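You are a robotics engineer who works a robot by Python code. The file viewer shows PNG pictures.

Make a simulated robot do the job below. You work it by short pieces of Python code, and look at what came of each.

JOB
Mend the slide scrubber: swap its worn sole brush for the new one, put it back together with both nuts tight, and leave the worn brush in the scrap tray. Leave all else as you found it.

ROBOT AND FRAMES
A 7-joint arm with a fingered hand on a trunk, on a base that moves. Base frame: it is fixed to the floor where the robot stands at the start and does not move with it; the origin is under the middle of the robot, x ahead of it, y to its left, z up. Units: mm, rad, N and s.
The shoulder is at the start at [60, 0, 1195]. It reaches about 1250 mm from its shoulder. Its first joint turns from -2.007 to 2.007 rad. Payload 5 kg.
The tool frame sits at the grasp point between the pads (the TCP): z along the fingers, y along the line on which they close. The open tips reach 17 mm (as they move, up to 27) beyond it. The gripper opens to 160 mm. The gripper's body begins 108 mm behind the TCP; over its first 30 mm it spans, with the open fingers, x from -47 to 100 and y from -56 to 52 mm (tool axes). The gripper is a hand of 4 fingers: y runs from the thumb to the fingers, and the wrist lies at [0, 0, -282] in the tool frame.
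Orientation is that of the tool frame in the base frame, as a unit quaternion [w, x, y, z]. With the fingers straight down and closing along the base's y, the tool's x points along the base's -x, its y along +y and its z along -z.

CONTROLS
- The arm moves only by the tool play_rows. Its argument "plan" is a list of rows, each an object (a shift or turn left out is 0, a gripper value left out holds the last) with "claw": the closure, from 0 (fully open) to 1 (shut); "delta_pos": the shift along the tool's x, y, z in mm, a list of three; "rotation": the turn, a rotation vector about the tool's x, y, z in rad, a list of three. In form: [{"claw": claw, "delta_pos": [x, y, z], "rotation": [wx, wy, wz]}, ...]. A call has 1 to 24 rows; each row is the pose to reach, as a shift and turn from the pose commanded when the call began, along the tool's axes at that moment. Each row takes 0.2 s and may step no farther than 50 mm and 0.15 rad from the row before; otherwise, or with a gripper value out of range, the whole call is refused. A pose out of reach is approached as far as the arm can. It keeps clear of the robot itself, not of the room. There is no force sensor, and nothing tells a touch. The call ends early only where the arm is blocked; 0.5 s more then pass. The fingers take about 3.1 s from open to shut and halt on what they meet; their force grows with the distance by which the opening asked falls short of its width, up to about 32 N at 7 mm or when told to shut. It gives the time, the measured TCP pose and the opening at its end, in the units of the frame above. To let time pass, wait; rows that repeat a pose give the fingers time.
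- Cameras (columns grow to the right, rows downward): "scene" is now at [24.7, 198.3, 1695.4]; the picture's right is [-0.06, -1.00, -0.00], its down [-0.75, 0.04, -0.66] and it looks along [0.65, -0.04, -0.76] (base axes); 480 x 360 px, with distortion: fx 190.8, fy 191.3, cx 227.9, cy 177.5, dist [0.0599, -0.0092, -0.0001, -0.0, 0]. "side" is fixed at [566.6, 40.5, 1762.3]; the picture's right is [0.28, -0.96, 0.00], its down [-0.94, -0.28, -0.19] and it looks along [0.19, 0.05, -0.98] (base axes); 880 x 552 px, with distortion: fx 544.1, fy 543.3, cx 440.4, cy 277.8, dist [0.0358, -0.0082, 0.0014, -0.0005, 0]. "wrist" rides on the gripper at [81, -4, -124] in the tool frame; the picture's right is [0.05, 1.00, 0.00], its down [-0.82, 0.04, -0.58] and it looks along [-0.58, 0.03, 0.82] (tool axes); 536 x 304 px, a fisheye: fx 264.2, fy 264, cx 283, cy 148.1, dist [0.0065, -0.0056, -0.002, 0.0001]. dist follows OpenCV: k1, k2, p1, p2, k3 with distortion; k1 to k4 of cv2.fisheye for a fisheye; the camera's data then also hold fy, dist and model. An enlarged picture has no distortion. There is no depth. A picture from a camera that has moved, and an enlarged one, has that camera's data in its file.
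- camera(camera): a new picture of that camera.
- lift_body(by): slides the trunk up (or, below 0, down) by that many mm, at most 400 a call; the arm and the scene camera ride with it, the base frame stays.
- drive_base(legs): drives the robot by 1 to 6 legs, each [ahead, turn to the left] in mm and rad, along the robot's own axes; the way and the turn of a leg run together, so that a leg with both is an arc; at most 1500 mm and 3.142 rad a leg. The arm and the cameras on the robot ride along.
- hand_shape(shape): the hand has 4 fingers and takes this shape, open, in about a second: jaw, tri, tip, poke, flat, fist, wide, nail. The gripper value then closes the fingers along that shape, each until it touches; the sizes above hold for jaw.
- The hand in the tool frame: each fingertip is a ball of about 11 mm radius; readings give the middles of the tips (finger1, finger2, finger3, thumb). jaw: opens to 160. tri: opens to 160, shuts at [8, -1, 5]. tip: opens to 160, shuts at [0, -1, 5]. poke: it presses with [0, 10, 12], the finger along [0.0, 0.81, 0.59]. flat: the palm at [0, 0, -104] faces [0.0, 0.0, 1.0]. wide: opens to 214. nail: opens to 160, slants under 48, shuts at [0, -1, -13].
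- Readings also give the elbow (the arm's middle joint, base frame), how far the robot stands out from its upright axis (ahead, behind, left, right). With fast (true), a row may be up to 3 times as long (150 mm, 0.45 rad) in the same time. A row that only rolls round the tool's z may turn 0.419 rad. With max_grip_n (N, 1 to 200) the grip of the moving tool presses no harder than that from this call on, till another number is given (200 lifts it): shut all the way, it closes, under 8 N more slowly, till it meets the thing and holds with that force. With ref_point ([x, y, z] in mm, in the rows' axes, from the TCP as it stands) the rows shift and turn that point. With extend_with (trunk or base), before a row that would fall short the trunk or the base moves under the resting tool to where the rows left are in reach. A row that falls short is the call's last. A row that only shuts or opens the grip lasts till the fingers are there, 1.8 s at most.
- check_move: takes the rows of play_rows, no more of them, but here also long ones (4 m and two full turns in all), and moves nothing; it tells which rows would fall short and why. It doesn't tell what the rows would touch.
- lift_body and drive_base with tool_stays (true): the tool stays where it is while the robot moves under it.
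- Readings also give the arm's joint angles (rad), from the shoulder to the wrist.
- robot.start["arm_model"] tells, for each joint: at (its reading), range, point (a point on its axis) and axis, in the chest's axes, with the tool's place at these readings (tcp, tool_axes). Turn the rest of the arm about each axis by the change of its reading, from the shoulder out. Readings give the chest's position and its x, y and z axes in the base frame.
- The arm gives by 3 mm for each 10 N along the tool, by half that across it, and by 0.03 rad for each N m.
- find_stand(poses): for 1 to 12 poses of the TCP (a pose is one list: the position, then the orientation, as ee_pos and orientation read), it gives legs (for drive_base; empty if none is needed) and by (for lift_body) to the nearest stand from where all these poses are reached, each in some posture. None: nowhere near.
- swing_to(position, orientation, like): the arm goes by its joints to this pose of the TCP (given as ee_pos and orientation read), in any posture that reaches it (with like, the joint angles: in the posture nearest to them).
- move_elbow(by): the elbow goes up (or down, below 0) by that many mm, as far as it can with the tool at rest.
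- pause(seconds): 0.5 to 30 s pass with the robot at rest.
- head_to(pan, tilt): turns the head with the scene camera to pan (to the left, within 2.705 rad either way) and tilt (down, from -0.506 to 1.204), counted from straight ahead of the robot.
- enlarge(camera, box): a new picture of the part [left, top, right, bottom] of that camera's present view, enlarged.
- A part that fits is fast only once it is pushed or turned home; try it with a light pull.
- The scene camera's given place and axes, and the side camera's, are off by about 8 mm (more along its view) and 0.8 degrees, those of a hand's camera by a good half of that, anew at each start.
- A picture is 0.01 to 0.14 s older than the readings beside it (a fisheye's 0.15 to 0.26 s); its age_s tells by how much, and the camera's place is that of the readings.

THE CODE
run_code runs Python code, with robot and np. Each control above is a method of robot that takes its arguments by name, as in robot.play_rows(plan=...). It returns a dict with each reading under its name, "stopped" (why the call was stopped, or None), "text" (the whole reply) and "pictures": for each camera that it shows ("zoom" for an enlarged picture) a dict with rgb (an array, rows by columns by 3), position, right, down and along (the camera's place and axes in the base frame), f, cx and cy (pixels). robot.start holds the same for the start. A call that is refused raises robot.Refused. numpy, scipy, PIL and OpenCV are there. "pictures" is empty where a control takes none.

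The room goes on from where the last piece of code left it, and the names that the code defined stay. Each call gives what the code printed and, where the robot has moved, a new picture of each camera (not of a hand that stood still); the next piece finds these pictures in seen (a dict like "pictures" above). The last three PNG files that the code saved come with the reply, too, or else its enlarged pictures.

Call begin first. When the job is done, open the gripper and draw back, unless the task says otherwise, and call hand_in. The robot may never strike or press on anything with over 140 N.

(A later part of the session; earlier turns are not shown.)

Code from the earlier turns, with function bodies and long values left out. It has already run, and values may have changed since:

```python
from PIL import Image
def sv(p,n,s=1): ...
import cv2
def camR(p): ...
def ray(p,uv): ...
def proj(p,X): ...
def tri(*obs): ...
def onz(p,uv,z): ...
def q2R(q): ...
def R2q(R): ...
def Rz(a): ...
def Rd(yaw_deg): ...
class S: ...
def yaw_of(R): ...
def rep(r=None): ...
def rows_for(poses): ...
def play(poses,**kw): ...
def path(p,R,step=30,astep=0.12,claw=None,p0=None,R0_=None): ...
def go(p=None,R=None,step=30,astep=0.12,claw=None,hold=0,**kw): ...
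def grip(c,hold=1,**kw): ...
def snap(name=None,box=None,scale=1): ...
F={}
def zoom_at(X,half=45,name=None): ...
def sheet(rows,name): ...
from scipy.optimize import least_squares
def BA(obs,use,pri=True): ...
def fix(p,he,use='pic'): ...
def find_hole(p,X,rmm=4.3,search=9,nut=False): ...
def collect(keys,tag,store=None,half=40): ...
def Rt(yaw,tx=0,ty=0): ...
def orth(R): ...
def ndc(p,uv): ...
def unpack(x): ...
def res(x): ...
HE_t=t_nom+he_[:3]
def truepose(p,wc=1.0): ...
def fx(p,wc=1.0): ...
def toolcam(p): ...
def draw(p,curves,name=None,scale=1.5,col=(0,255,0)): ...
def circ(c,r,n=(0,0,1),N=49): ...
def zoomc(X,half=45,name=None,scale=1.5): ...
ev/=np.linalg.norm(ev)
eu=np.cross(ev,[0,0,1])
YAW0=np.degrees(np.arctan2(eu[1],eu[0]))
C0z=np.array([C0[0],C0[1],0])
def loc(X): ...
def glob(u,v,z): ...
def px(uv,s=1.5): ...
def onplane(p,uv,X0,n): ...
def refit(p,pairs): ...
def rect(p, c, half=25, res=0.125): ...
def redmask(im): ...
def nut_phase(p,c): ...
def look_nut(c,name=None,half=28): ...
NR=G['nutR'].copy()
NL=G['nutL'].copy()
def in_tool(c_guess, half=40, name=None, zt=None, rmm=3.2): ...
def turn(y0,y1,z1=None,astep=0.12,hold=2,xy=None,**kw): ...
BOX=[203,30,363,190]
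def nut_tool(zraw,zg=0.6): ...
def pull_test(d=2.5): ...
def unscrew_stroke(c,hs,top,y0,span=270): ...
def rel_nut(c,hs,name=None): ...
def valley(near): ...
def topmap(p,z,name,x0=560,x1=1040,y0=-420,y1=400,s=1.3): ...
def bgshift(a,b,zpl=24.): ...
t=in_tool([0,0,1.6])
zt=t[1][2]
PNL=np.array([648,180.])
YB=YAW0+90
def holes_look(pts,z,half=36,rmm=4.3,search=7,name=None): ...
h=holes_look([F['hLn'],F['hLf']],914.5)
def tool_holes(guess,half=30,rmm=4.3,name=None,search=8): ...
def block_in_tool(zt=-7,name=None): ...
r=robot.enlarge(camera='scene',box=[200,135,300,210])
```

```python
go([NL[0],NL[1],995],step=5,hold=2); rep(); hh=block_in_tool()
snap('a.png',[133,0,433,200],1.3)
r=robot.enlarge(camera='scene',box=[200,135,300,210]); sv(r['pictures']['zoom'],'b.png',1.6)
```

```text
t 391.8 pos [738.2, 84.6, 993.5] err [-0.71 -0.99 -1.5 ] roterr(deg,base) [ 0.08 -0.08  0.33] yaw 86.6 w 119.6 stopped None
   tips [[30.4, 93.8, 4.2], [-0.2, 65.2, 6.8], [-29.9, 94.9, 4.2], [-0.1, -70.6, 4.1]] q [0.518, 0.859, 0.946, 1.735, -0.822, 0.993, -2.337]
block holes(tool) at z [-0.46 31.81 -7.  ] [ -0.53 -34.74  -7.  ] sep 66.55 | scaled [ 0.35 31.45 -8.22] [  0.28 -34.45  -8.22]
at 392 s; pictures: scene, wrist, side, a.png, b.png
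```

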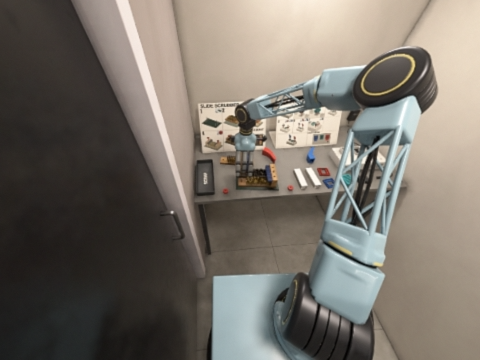

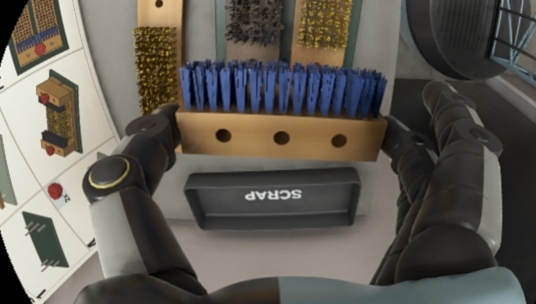

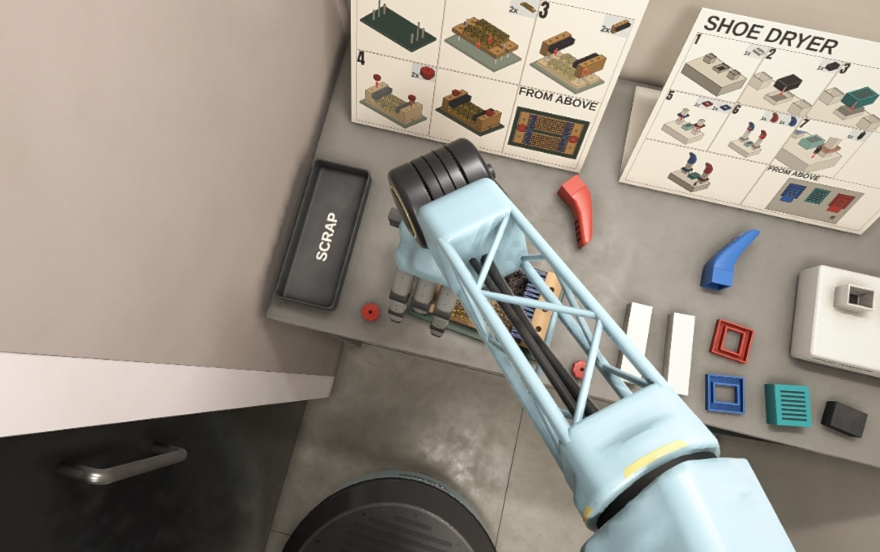

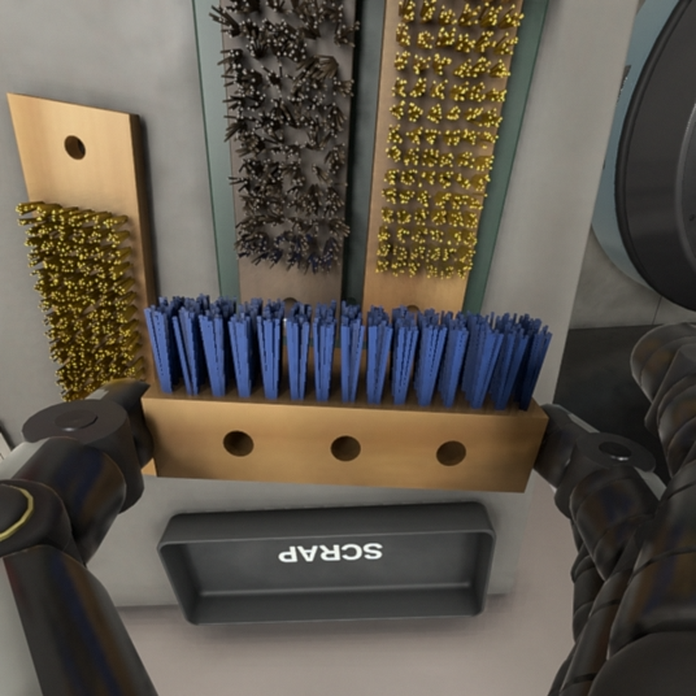

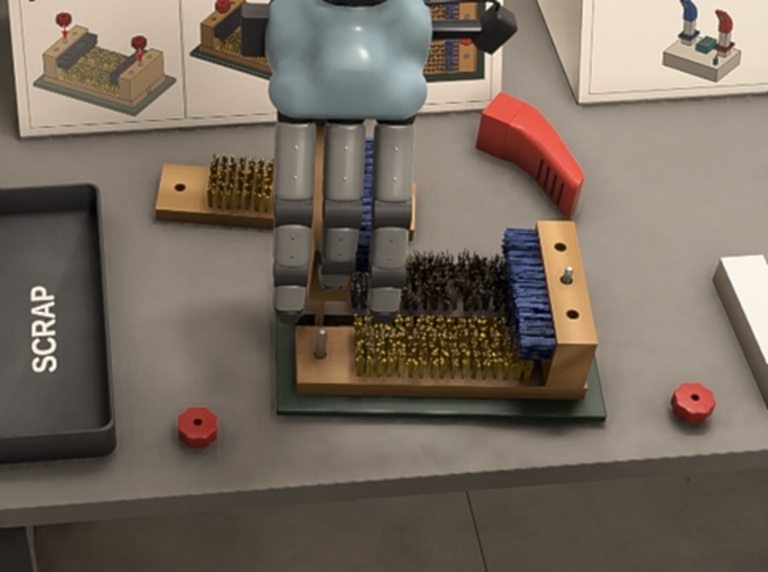

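```python
PBL=np.array([760,188.])
go([PBL[0],PBL[1],995],Rd(90),step=20); S.yaw=90; go([PBL[0],PBL[1],900],step=15,hold=2); rep(); block_in_tool(); snap('a.png',[133,0,433,200],1.2)
go([PBL[0],PBL[1],885],step=5,hold=2); block_in_tool(); go([PBL[0],PBL[1],881.8],step=1.5,hold=2); rep(); block_in_tool()
grip(0.12,3); block_in_tool(); go([PBL[0],PBL[1],940],step=10); go([PBL[0],PBL[1],990],hold=2)
hBL=holes_look([[PBL[0]-33,PBL[1],890.5],[PBL[0]+33,PBL[1],890.5]],890.5); print(hBL)
```

```text
t 395.9 pos [758.2, 188.3, 899.4] err [-1.8  0.3 -0.6] roterr(deg,base) [ 0.24 -0.24  0.16] yaw 90.2 w 119.5 stopped None
   tips [[30.4, 93.8, 4.2], [-0.2, 65.2, 6.8], [-29.9, 94.9, 4.2], [-0.1, -70.6, 4.1]] q [0.291, 1.016, 0.848, 1.628, -0.913, 0.932, -2.244]
block holes(tool) at z [-0.35 31.82 -7.  ] [ -0.45 -34.75  -7.  ] sep 66.57 | scaled [ 0.48 31.45 -8.26] [  0.38 -34.45  -8.26]
block holes(tool) at z [-0.33 31.86 -7.  ] [ -0.44 -34.73  -7.  ] sep 66.58 | scaled [ 0.51 31.48 -8.28] [  0.4  -34.42  -8.28]
t 398.1 pos [759.6, 188.0, 881.7] err [-0.4  0.  -0.1] roterr(deg,base) [ 0.16 -0.    0.08] yaw 90.1 w 119.4 stopped None
   tips [[30.4, 93.8, 4.2], [-0.5, 66.1, 6.3], [-29.9, 94.9, 4.2], [-0.1, -70.6, 4.1]] q [0.288, 1.045, 0.843, 1.621, -0.935, 0.925, -2.234]
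block holes(tool) at z [-0.83 31.89 -7.  ] [ -0.81 -34.79  -7.  ] sep 66.68 | scaled [ 0.13 31.46 -8.45] [  0.15 -34.44  -8.45]
block holes(tool) at z [-1.97 32.76 -7.  ] [ -1.41 -34.35  -7.  ] sep 67.11 | scaled [-0.47 32.08 -9.24] [  0.09 -33.82  -9.24]
[array([728.31, 187.3 , 890.5 ]), array([793.73, 186.99, 890.5 ])]
at 402 s; pictures: scene, wrist, side, a.png
```

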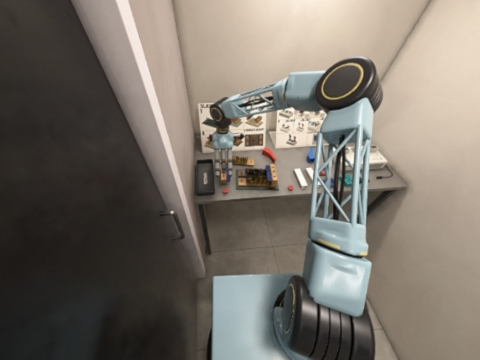

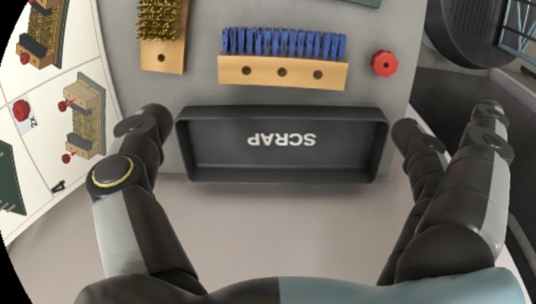

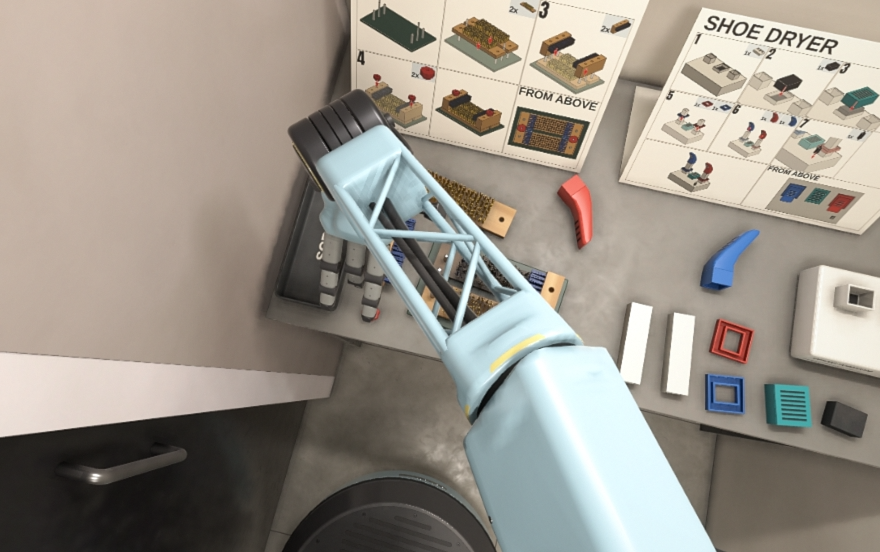

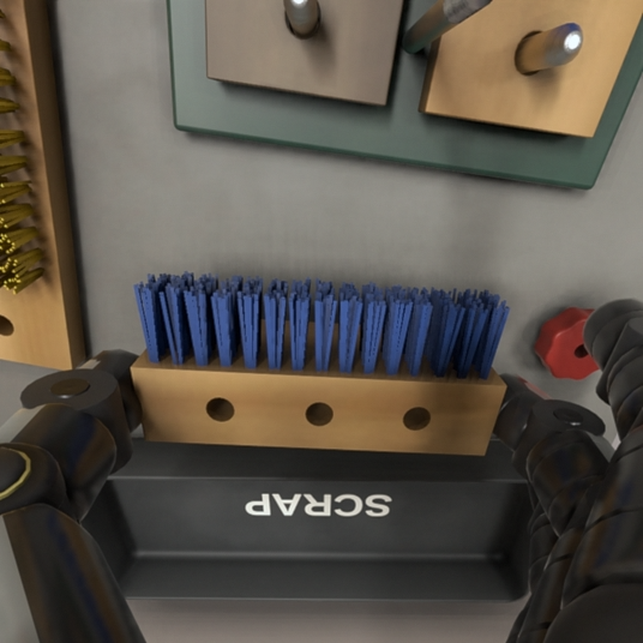

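```python
go([NR[0],NR[1],990],Rd(YB),claw=0.12,hold=2); S.yaw=YB
h=holes_look([F['hRn'],F['hRf']],914.5); print([None if a is None else a-F[k] for a,k in zip(h,['hRn','hRf'])]); rep()
go([NR[0]+1,NR[1],930],step=15,hold=1); go([NR[0]+1,NR[1],907.5],step=8,hold=2); rep(); hh=block_in_tool()
assert hh is not None and abs(hh[0][0]+hh[1][0])<4 and abs(hh[0][1]+hh[1][1])<6
grip(1.0,4,max_grip_n=25); rep(); block_in_tool()
go(S.p+[0,0,15],step=3,hold=2); rep(); hh=block_in_tool()
assert abs(hh[0][2]+8)<2.5
go([S.p[0],S.p[1],995],step=5,hold=2); rep(); hh=block_in_tool()
r=robot.enlarge(camera='scene',box=[220,135,320,210]); sv(r['pictures']['zoom'],'b.png',1.6)
```

```text
[array([-0.1 , -0.35, -0.03]), array([-0.16, -0.28,  0.08])]
t 405.0 pos [725.0, -90.6, 989.2] err [-2.42 -0.92 -0.8 ] roterr(deg,base) [ 0.08 -0.08  0.08] yaw 86.4 w 142.5 stopped None
   tips [[30.0, 125.0, -15.3], [-0.6, 81.6, 7.1], [-30.1, 123.5, -13.5], [0.0, -82.8, 4.0]] q [0.796, 0.853, 0.956, 1.77, -0.833, 0.977, -2.574]
t 407.5 pos [727.5, -90.1, 907.4] err [-0.92 -0.42 -0.1 ] roterr(deg,base) [ 0.08 -0.08  0.08] yaw 86.4 w 142.5 stopped None
   tips [[30.0, 125.0, -15.3], [-0.6, 81.6, 7.1], [-30.1, 123.5, -13.5], [0.0, -82.8, 4.0]] q [0.735, 0.944, 0.855, 1.778, -0.92, 0.873, -2.517]
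block holes(tool) at z [ 0.35 33.68 -7.  ] [  0.24 -32.07  -7.  ] sep 65.75 | scaled [ 0.16 33.77 -6.71] [  0.05 -32.13  -6.71]
t 410.2 pos [727.5, -90.2, 907.7] err [-0.92 -0.52  0.2 ] roterr(deg,base) [ 0.08 -0.08  0.08] yaw 86.4 w 112.8 stopped None
   tips [[30.0, 107.2, -1.4], [0.0, 66.4, 5.7], [-29.5, 101.9, 1.7], [0.8, -70.3, 5.3]] q [0.735, 0.944, 0.855, 1.778, -0.92, 0.873, -2.519]
block holes(tool) at z [-0.04 32.11 -7.  ] [ -0.04 -33.65  -7.  ] sep 65.76 | scaled [-0.21 32.19 -6.73] [ -0.21 -33.71  -6.73]
t 411.8 pos [727.8, -90.2, 921.2] err [-0.62 -0.52 -1.3 ] roterr(deg,base) [0.09 0.24 0.  ] yaw 86.3 w 120.2 stopped None
   tips [[29.8, 94.5, 5.0], [0.0, 66.4, 5.7], [-29.0, 95.5, 4.6], [0.6, -70.0, 4.0]] q [0.742, 0.93, 0.869, 1.773, -0.901, 0.895, -2.531]
block holes(tool) at z [-0.39 32.15 -7.  ] [ -0.77 -33.82  -7.  ] sep 65.97 | scaled [-0.3  32.11 -7.14] [ -0.68 -33.79  -7.14]
t 415.5 pos [728.6, -88.6, 994.1] err [ 0.18  1.08 -0.9 ] roterr(deg,base) [ 0.08 -0.08 -0.08] yaw 86.2 w 120.2 stopped None
   tips [[29.8, 94.5, 5.0], [0.0, 66.6, 7.4], [-29.0, 95.5, 4.6], [0.6, -70.0, 4.0]] q [0.789, 0.846, 0.951, 1.763, -0.82, 0.983, -2.581]
block holes(tool) at z [-0.7  32.06 -7.  ] [ -0.95 -34.07  -7.  ] sep 66.13 | scaled [-0.42 31.93 -7.43] [ -0.67 -33.97  -7.43]
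at 416 s; pictures: scene, wrist, side, b.png
```

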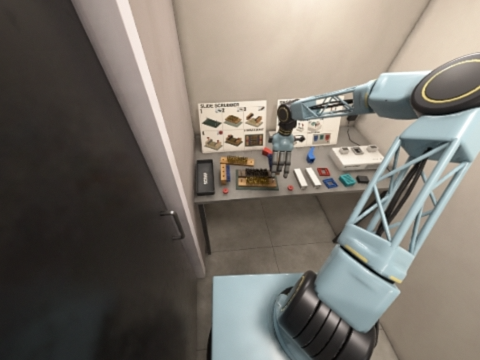

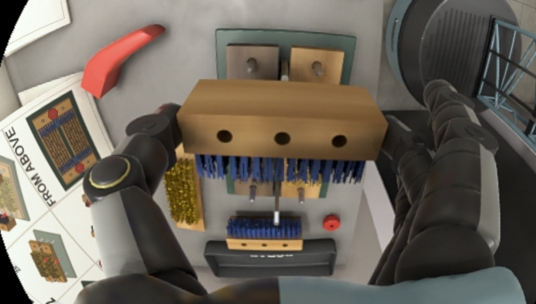

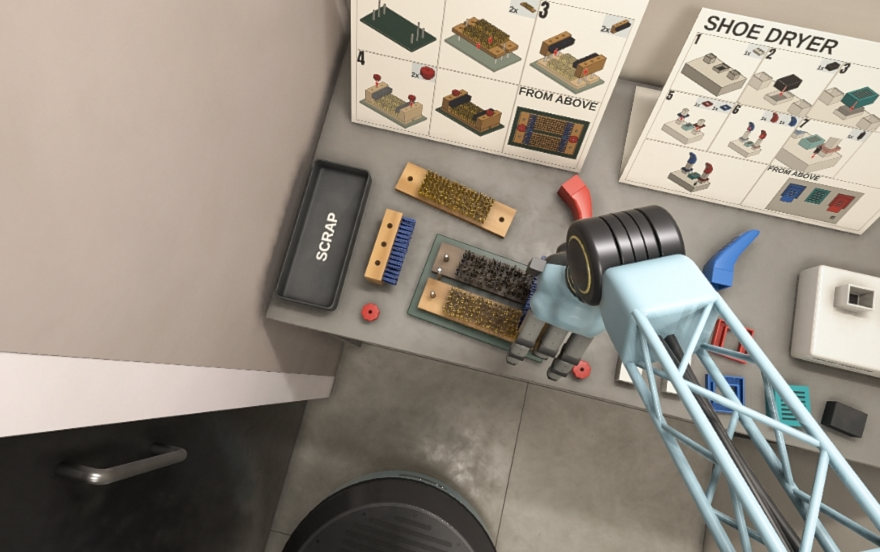

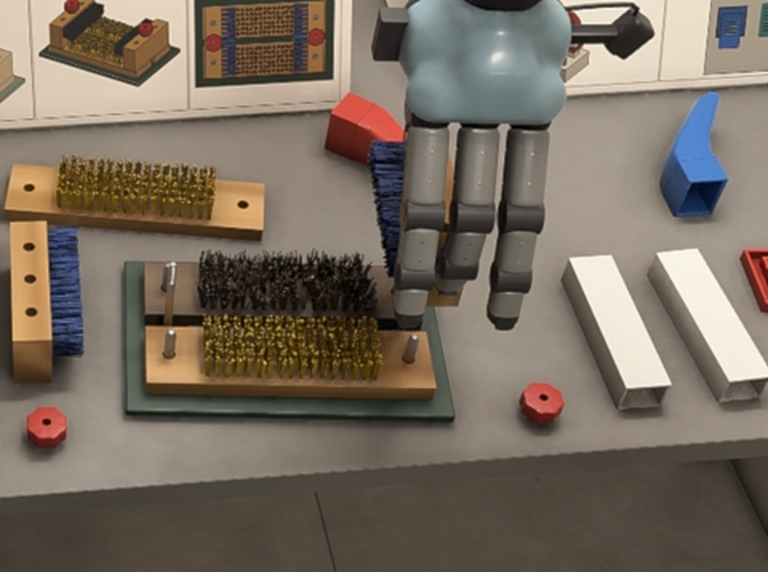

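```python
PBR=np.array([882,-243.])
go([780,-170,995],Rd(60),step=20); go([PBR[0],PBR[1],995],Rd(45),step=20); S.yaw=45; go([PBR[0],PBR[1],910],step=15,hold=2); rep(); block_in_tool(); snap('a.png',[133,0,433,200],1.2)
```

```text
t 420.6 pos [880.2, -243.2, 909.0] err [-1.8 -0.2 -1. ] roterr(deg,base) [ 0.21  0.09 -0.08] yaw 44.9 w 120.2 stopped None
   tips [[29.8, 94.5, 5.0], [0.0, 66.6, 7.4], [-29.0, 95.5, 4.6], [0.6, -70.0, 4.0]] q [0.637, 1.152, 0.724, 1.134, -0.742, 1.107, -2.257]
block holes(tool) at z [-0.71 31.98 -7.  ] [ -1.03 -34.04  -7.  ] sep 66.02 | scaled [-0.57 31.91 -7.22] [ -0.89 -33.99  -7.22]
at 421 s; pictures: scene, wrist, side, a.png
```

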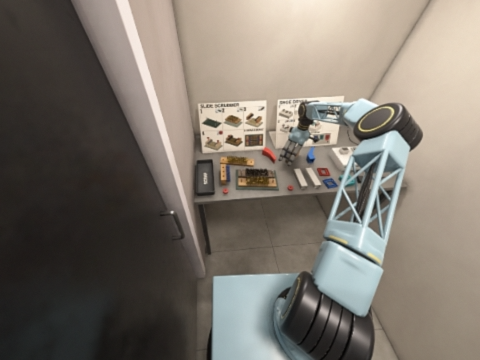

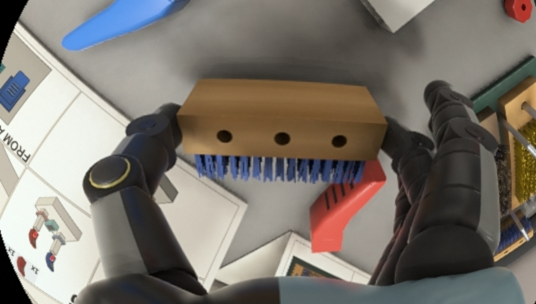

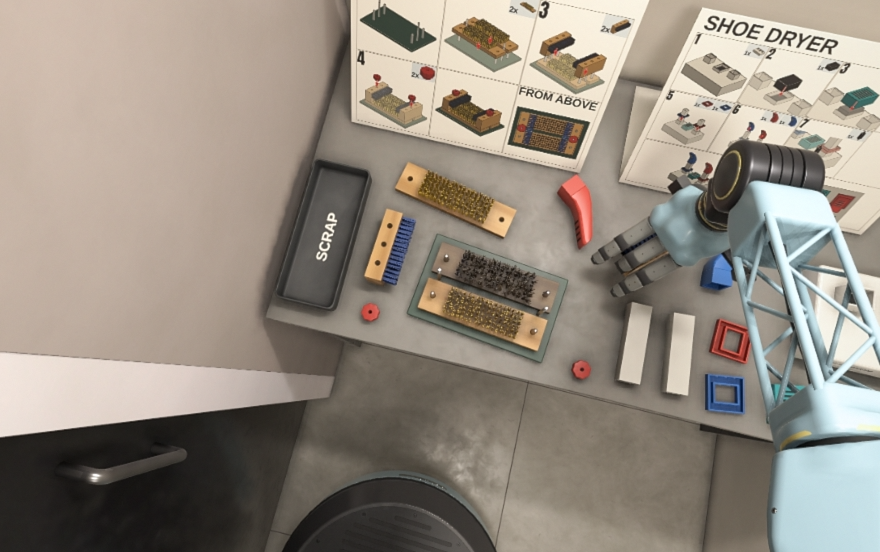

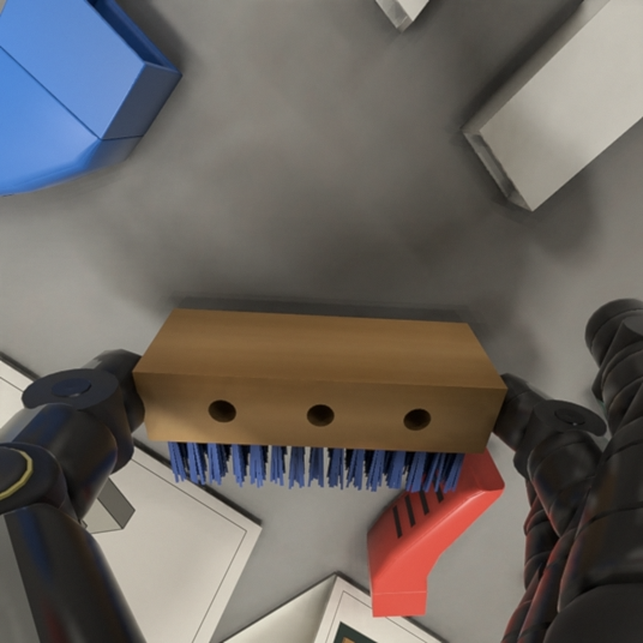

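```python
go([PBR[0],PBR[1],886],step=5,hold=2); block_in_tool(); go([PBR[0],PBR[1],882.8],step=1.5,hold=2); rep(); block_in_tool()
grip(0.12,3); block_in_tool(); go([PBR[0],PBR[1],940],step=10); go([PBR[0],PBR[1],990],hold=2)
dv=np.array([-1,1,0])/2**.5
hBR=holes_look([np.r_[PBR,890.5]+32*dv,np.r_[PBR,890.5]-34*dv],890.5); print(hBR)
robot.hand_shape(shape='jaw'); S.claw=0
go([740,-60,1000],Rd(0)); go([700,0,980],Rt(YAW0,0,-15),hold=2); S.yaw=YAW0; rep()
W1=fx(snap('a.png',[153,0,413,200],1.6))
r=robot.enlarge(camera='scene',box=[220,145,300,205]); sv(r['pictures']['zoom'],'b.png',1.8)
```

```text
block holes(tool) at z [-0.71 31.97 -7.  ] [ -1.04 -34.04  -7.  ] sep 66.02 | scaled [-0.56 31.91 -7.22] [ -0.89 -33.99  -7.22]
t 423.3 pos [881.8, -244.0, 883.1] err [-0.2 -1.   0.3] roterr(deg,base) [0.06 0.15 0.18] yaw 45.2 w 120.3 stopped None
   tips [[29.8, 94.5, 5.0], [0.1, 66.9, 5.7], [-29.0, 95.5, 4.6], [0.6, -70.0, 4.0]] q [0.63, 1.182, 0.71, 1.129, -0.749, 1.082, -2.258]
block holes(tool) at z [-0.61 32.   -7.  ] [ -0.9  -34.09  -7.  ] sep 66.09 | scaled [-0.37 31.89 -7.36] [ -0.66 -34.    -7.36]
block holes(tool) at z [ 0.35 32.48 -7.  ] [  0.12 -33.69  -7.  ] sep 66.17 | scaled [ 0.68 32.33 -7.51] [  0.45 -33.57  -7.51]
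[array([ 858.36, -221.51,  890.5 ]), array([ 905.04, -267.96,  890.5 ])]
t 432.0 pos [699.4, 0.3, 978.7] err [-0.6  0.3 -1.3] roterr(deg,base) [ 0.23 -0.07  0.18] yaw -3.6 w 159.7 stopped None
   tips [[30.0, 91.2, 5.6], [0.3, 90.8, 7.5], [-30.4, 90.5, 6.7], [0.1, -93.1, 5.2]] q [0.401, 0.553, 0.499, 2.063, -0.73, 0.407, -0.86]
at 432 s; pictures: scene, wrist, side, a.png, b.png
```

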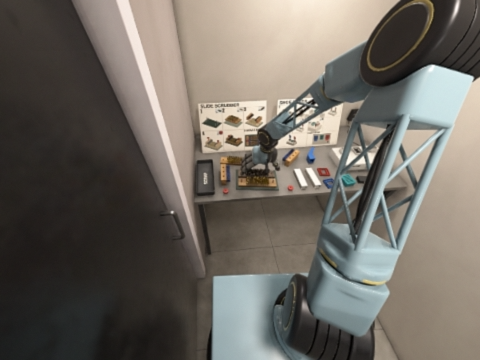

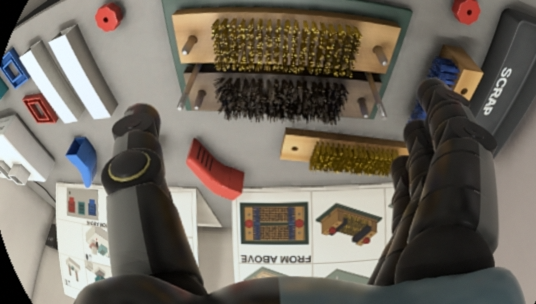

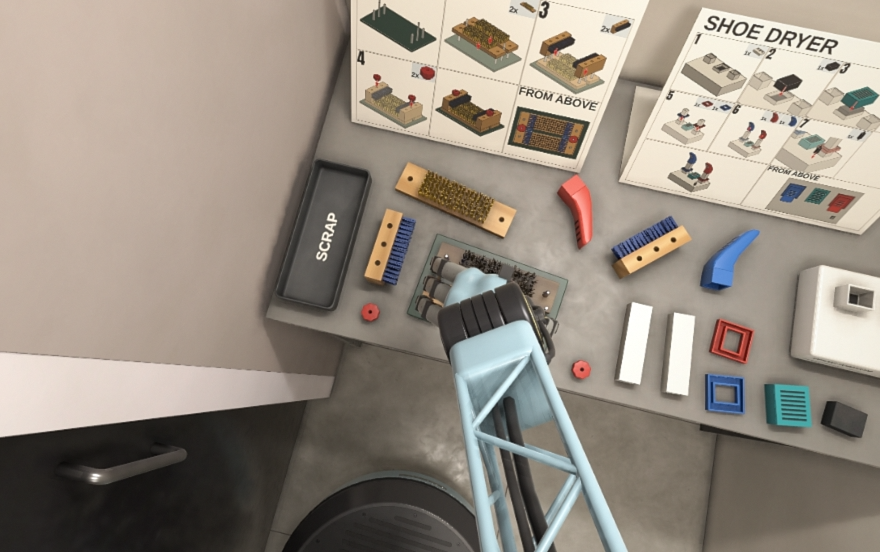

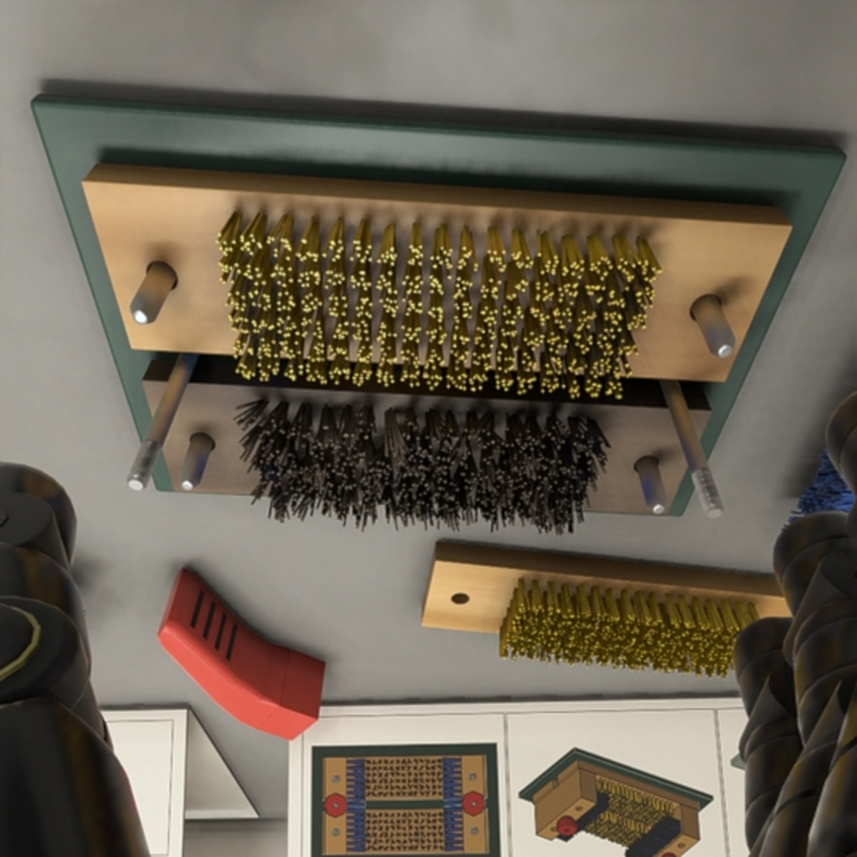

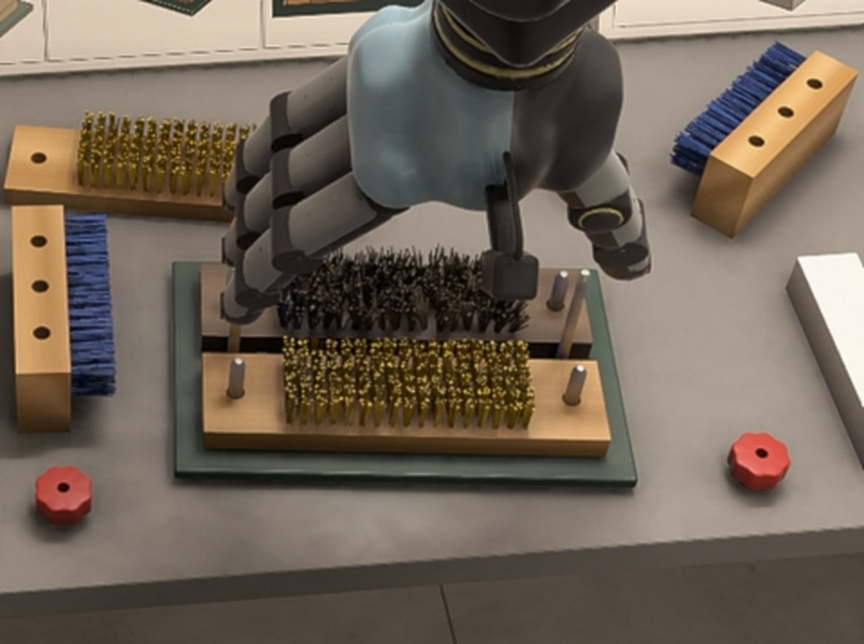

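```python
for nm,(u,v),uv in [('pinRn',(-32.95,-87.8),(141,317)),('pinRf',(32.95,-87.8),(188,484)),('pinLn',(-32.95,87.8),(725,352)),('pinLf',(32.95,87.8),(659,510)),('studR',(0,-87.8),(135,485)),('studL',(0,87.8),(714,514))]:
    o,d=ray(W1,px(uv,1.6)); c=glob(u,v,0); t=((c[:2]-o[:2])@d[:2])/(d[:2]@d[:2]); print(nm,loc(o+d*t))
for uv in [(83,180),(793,226),(723,381),(131,349),(143,380),(712,410)]: print('wood',loc(onz(W1,px(uv,1.6),864.5)))
go(glob(40,0,985),Rt(YAW0+90,0,0),hold=2); rep(); W2=fx(snap('a.png',[173,0,393,200],1.6))
go(glob(60,0,985),Rt(YAW0,0,20),hold=2); rep(); W3=fx(snap('b.png',[153,0,413,200],1.6))
def topview(p,z,name,u0=-90,u1=90,v0=-130,v1=130,s=4):
    us=np.arange(u1,u0,-1/s); vs=np.arange(v1,v0,-1/s); Vv,U=np.meshgrid(vs,us)
    X=C0z+U[...,None]*eu+Vv[...,None]*ev+np.array([0,0,z])
    uv=proj(p,X.reshape(-1,3)).reshape(*U.shape,2).astype(np.float32); im=cv2.remap(p['rgb'],uv[...,0],uv[...,1],cv2.INTER_CUBIC)
    for u in range(-80,u1,20): cv2.line(im,(0,int((u1-u)*s)),(12,int((u1-u)*s)),(0,255,255),1); cv2.putText(im,str(u),(14,int((u1-u)*s)+4),0,0.45,(255,255,0),1)
    for v_ in range(-120,v1,20): cv2.line(im,(int((v1-v_)*s),0),(int((v1-v_)*s),12),(0,255,255),1); cv2.putText(im,str(v_),(int((v1-v_)*s)-10,24),0,0.45,(255,255,0),1)
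    Image.fromarray(im).save(name)
topview(W3,864.5,'c.png')
```

```text
pinRn [-32.81 -87.61 888.82]
pinRf [ 33.08 -87.51 888.62]
pinLn [-33.39  88.33 890.94]
pinLf [ 32.59  88.48 890.77]
studR [  0.03 -87.75 926.4 ]
studL [ -0.31  88.28 927.09]
wood [ -60.47 -103.56  864.5 ]
wood [-60.05 105.56 864.5 ]
wood [ -6.71 104.64 864.5 ]
wood [  -6.48 -104.42  864.5 ]
wood [   5.84 -103.45  864.5 ]
wood [  5.61 105.2  864.5 ]
t 435.4 pos [773.0, -4.9, 984.9] err [-0.09 -0.24 -0.1 ] roterr(deg,base) [-0.23  0.25  0.  ] yaw 86.3 w 159.7 stopped None
   tips [[30.0, 91.2, 5.6], [0.3, 90.8, 7.5], [-30.4, 90.5, 6.7], [0.1, -93.1, 5.2]] q [0.621, 0.925, 0.953, 1.646, -0.857, 1.045, -2.468]
t 439.0 pos [792.5, -5.9, 983.6] err [-0.55  0.07 -1.4 ] roterr(deg,base) [-0.31  0.18 -0.06] yaw -3.9 w 159.7 stopped None
   tips [[30.0, 91.2, 5.6], [0.3, 90.8, 7.5], [-30.4, 90.5, 6.7], [0.1, -93.1, 5.2]] q [0.347, 1.002, 0.623, 1.243, -0.461, 1.405, -1.218]
at 439 s; pictures: scene, wrist, side, a.png, b.png, c.png
```

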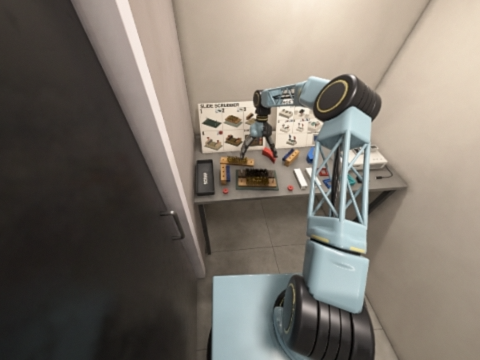

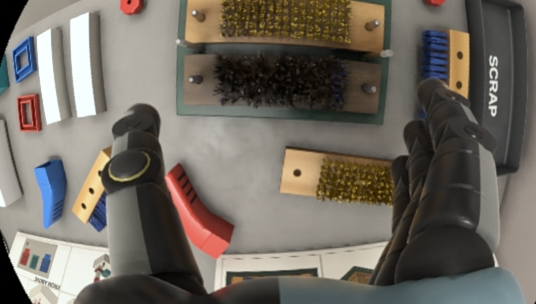

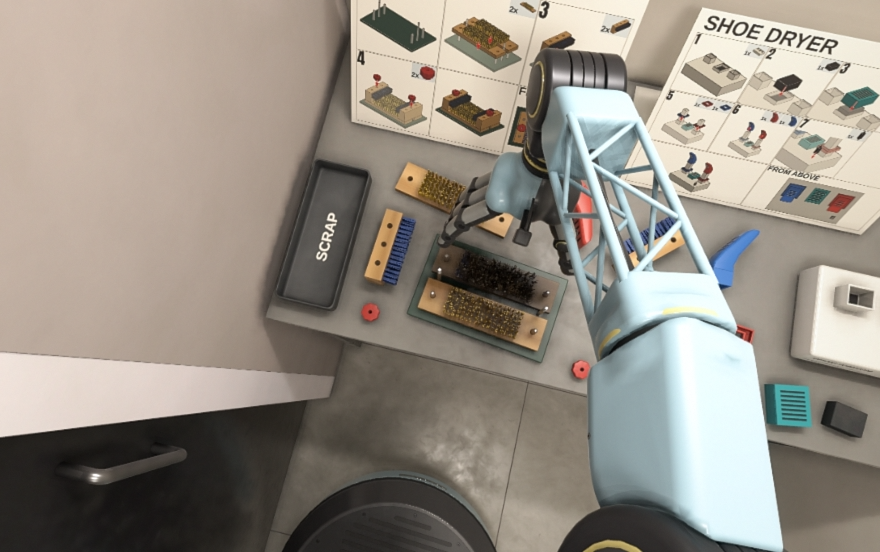

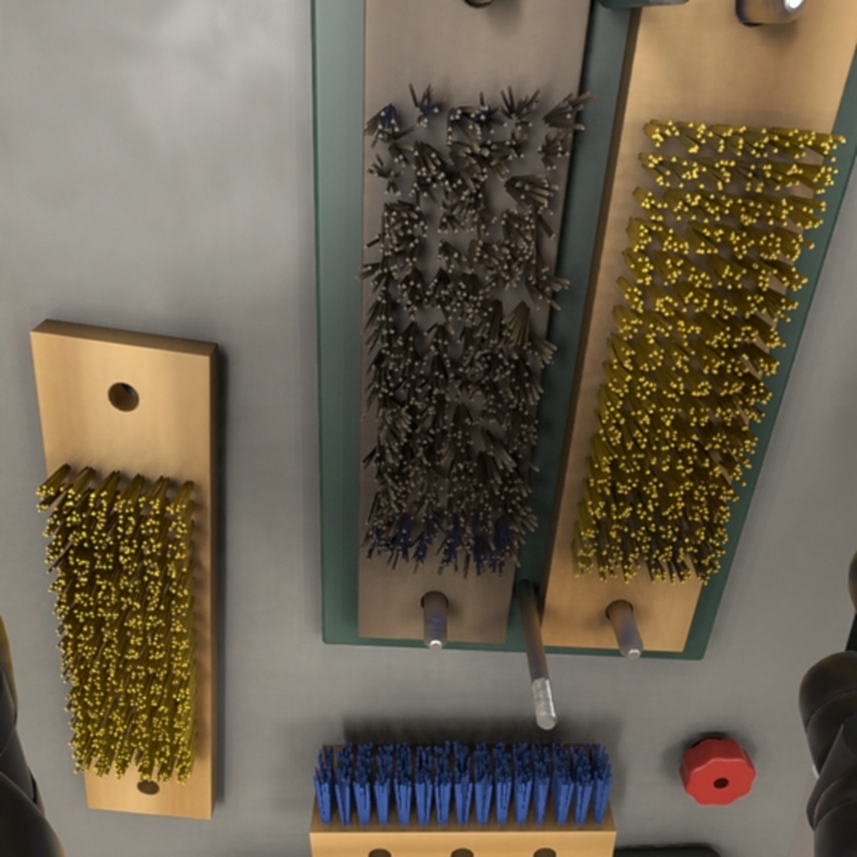

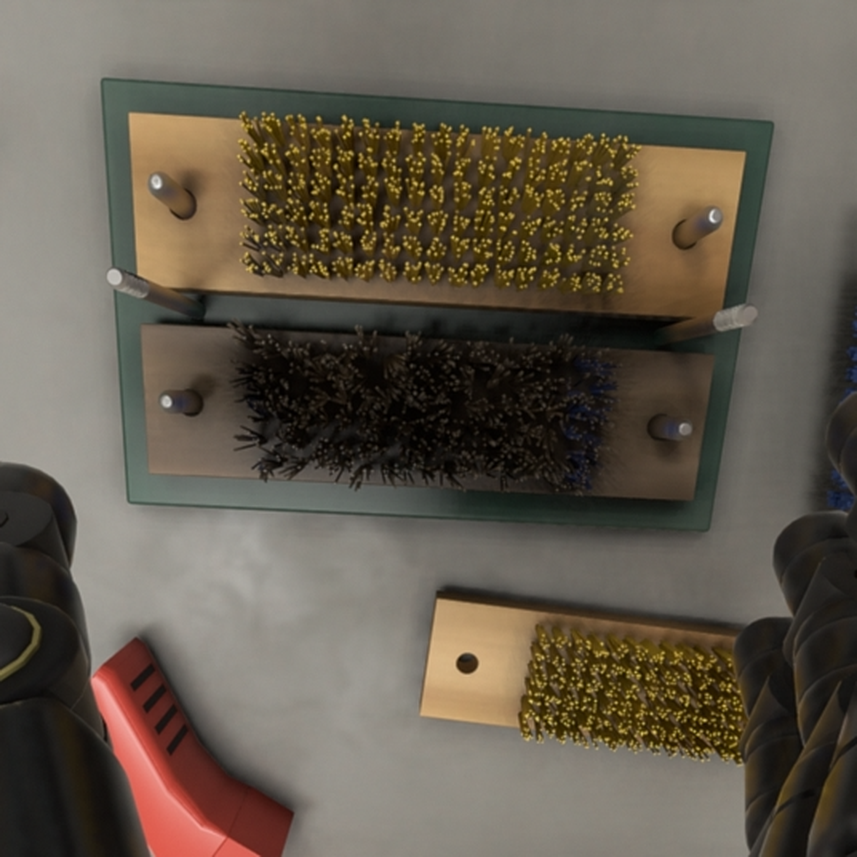

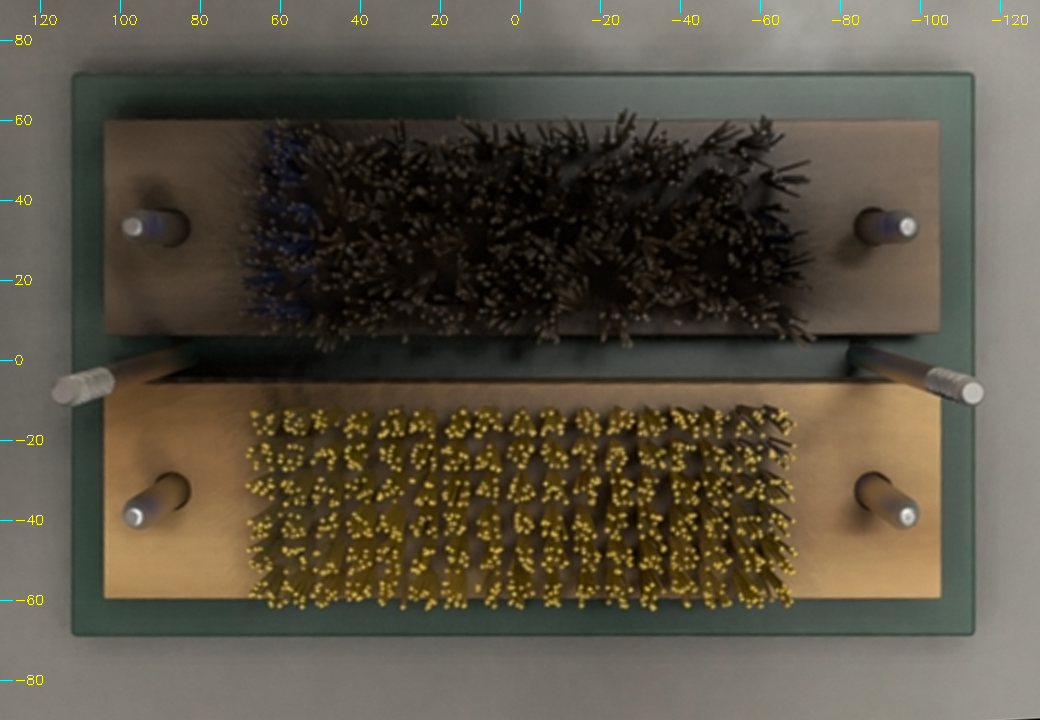

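```python
go(glob(33,0,985),Rd(YB)); robot.hand_shape(shape='tip'); S.claw=0; grip(0.9,2)
go(glob(33,0,910),step=15,hold=2); rep()
def flow(a,b,zpl,reg=(10,200,10,526)):
    ta=toolcam(a); ga=cv2.cvtColor(a['rgb'],cv2.COLOR_RGB2GRAY); gb=cv2.cvtColor(b['rgb'],cv2.COLOR_RGB2GRAY)
    m=np.zeros_like(ga); m[reg[0]:reg[1],reg[2]:reg[3]]=1; c=cv2.goodFeaturesToTrack(ga,150,0.03,8,mask=m)
    c2,st,_=cv2.calcOpticalFlowPyrLK(ga,gb,c,None,winSize=(21,21),maxLevel=2); A=[];B=[]
    for p,q,s_ in zip(c[:,0],c2[:,0],st[:,0]):
        if not s_: continue
        X=onz(ta,p,zpl); u0=proj(ta,X)[0]; A.append(np.stack([proj(ta,X+e)[0]-u0 for e in np.eye(3)],1)); B.append(q-p)
    A=np.concatenate(A);B=np.concatenate(B)
    return least_squares(lambda x:A@x-B,np.zeros(3),loss='soft_l1',f_scale=0.3).x
a=snap(None,BOX)
for z in [904,901,898,896,894,892]:
    go(glob(33,0,z),hold=2); b=snap(None,BOX); f=flow(a,b,z-880); a=b
    print(z,S.r['ee_pos'],'scene shift in tool',f,S.r['fingertips'][1],S.r['fingertips'][3])
    if S.r['ee_pos'][2]-z>3.5: break
sv(b,'a.png',1.3)
r=robot.enlarge(camera='scene',box=[220,145,300,205]); sv(r['pictures']['zoom'],'b.png',1.8)
```

```text
t 448.6 pos [764.0, -4.2, 909.8] err [-2.11  0.01 -0.2 ] roterr(deg,base) [0.09 0.24 0.  ] yaw 86.3 w 16.7 stopped None
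   tips [[30.5, 123.1, -13.7], [0.0, 18.2, 5.9], [-30.0, 124.3, -15.1], [-0.5, -20.6, 4.4]] q [0.592, 0.995, 0.878, 1.679, -0.925, 0.939, -2.421]
904 [765.5, -5.0, 904.0] scene shift in tool [-0.03  0.24 -5.22] [0.0, 18.2, 5.9] [-0.5, -20.6, 4.4]
901 [765.6, -4.7, 902.3] scene shift in tool [-0.13  0.21 -2.26] [0.0, 18.2, 5.9] [-0.4, -19.6, 3.9]
898 [765.7, -4.7, 902.1] scene shift in tool [ 0.04  0.32 -0.34] [0.0, 18.2, 5.9] [-0.4, -19.6, 3.9]
at 451 s; pictures: scene, wrist, side, a.png, b.png
```

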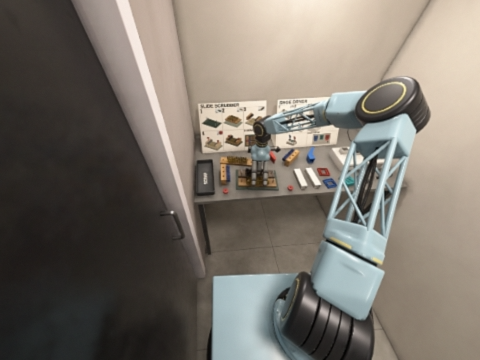

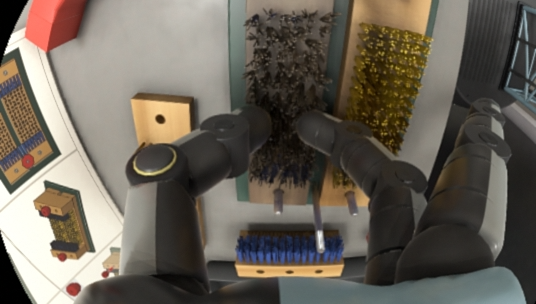

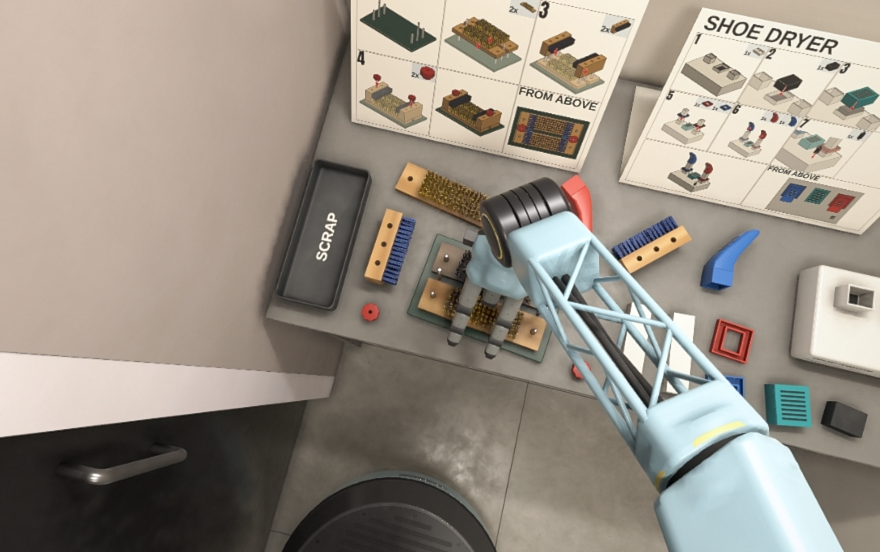

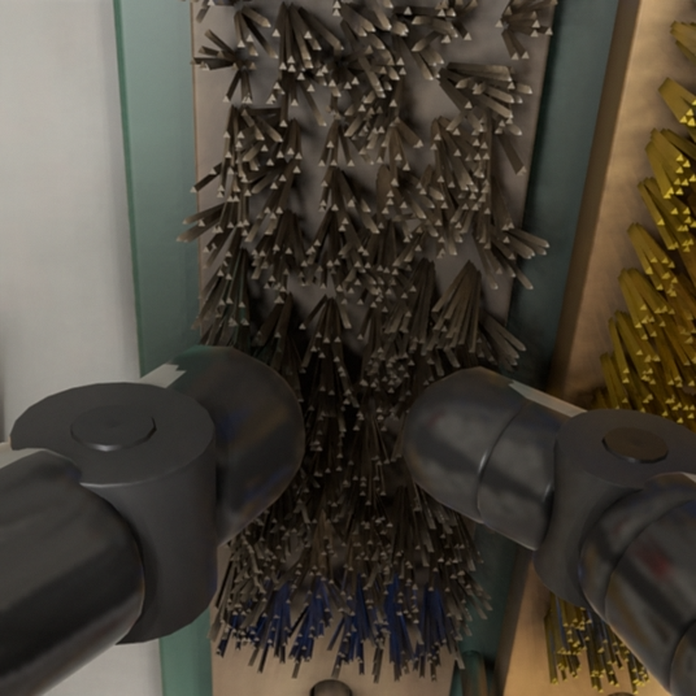

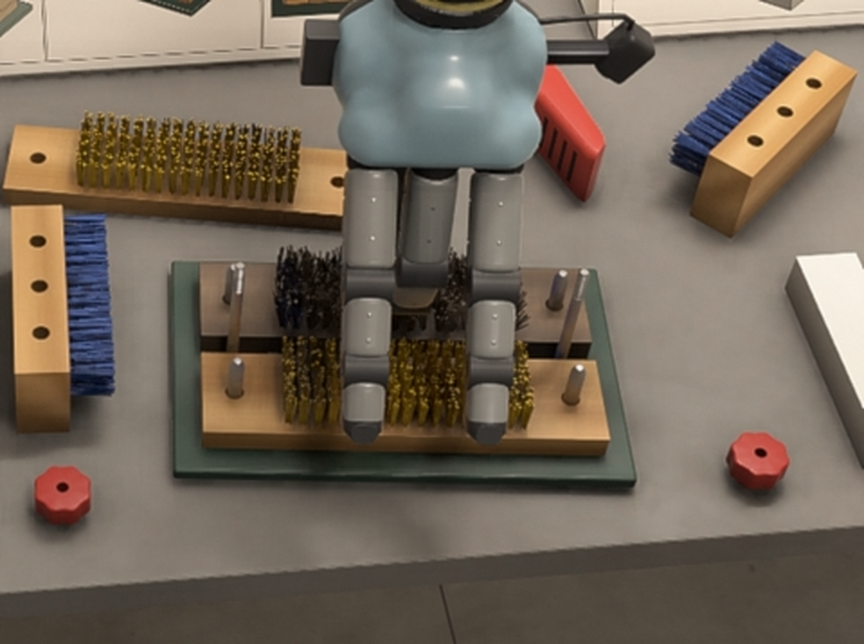

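```python
go(glob(33,0,990),step=20); grip(0.15,2)
turn(YB,YAW0-180,astep=0.35,hold=0)
RG=Rt(YAW0-180,0,-12)
def tcp_for(ball,R): return np.array(ball)-R@np.array([0,0,4.3])
go(tcp_for(glob(49.5,0,960),RG),RG,hold=2); rep()
def model(): 
    cs=[]
    for u in(-32.95,32.95):
        for v_ in(-87.8,87.8): cs+=[circ(glob(u,v_,890),1.8),circ(glob(u,v_,864.5),4.4)]
        cs.append(np.array([glob(u+a,b,864.5) for a,b in[(-27,-104.5),(27,-104.5),(27,104.5),(-27,104.5),(-27,-104.5)]]))
    for v_ in(-87.8,87.8): cs.append(circ(glob(0,v_,926.5),2))
    return cs
go(tcp_for(glob(49.5,0,905),RG),step=10,hold=2); rep()
W=fx(snap(None,[133,20,433,220])); draw(W,model(),'a.png',1.8)
r=robot.enlarge(camera='side',box=[390,200,590,380]); sv(r['pictures']['zoom'],'b.png')
r=robot.enlarge(camera='scene',box=[220,145,300,205]); sv(r['pictures']['zoom'],'c.png',1.8)
```

```text
t 459.3 pos [783.2, -4.2, 962.9] err [-0.26  1.14 -1.31] roterr(deg,base) [-0.07 -0.05 -0.18] yaw 176.1 w 134.8 stopped None
   tips [[30.5, 123.1, -13.7], [-0.2, 78.9, 5.9], [-30.0, 124.3, -15.1], [0.0, -81.0, 4.2]] q [-0.07, 0.836, -0.129, 1.428, 0.115, 1.094, 1.546]
t 461.0 pos [783.2, -4.9, 907.7] err [-0.26  0.44 -1.51] roterr(deg,base) [ 0.05 -0.06 -0.19] yaw 176.1 w 134.8 stopped None
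   tips [[30.5, 123.1, -13.7], [-0.2, 78.9, 5.9], [-30.0, 124.3, -15.1], [0.0, -81.0, 4.2]] q [-0.056, 0.904, -0.106, 1.433, 0.108, 1.021, 1.552]
at 461 s; pictures: scene, wrist, side, a.png, b.png, c.png
```

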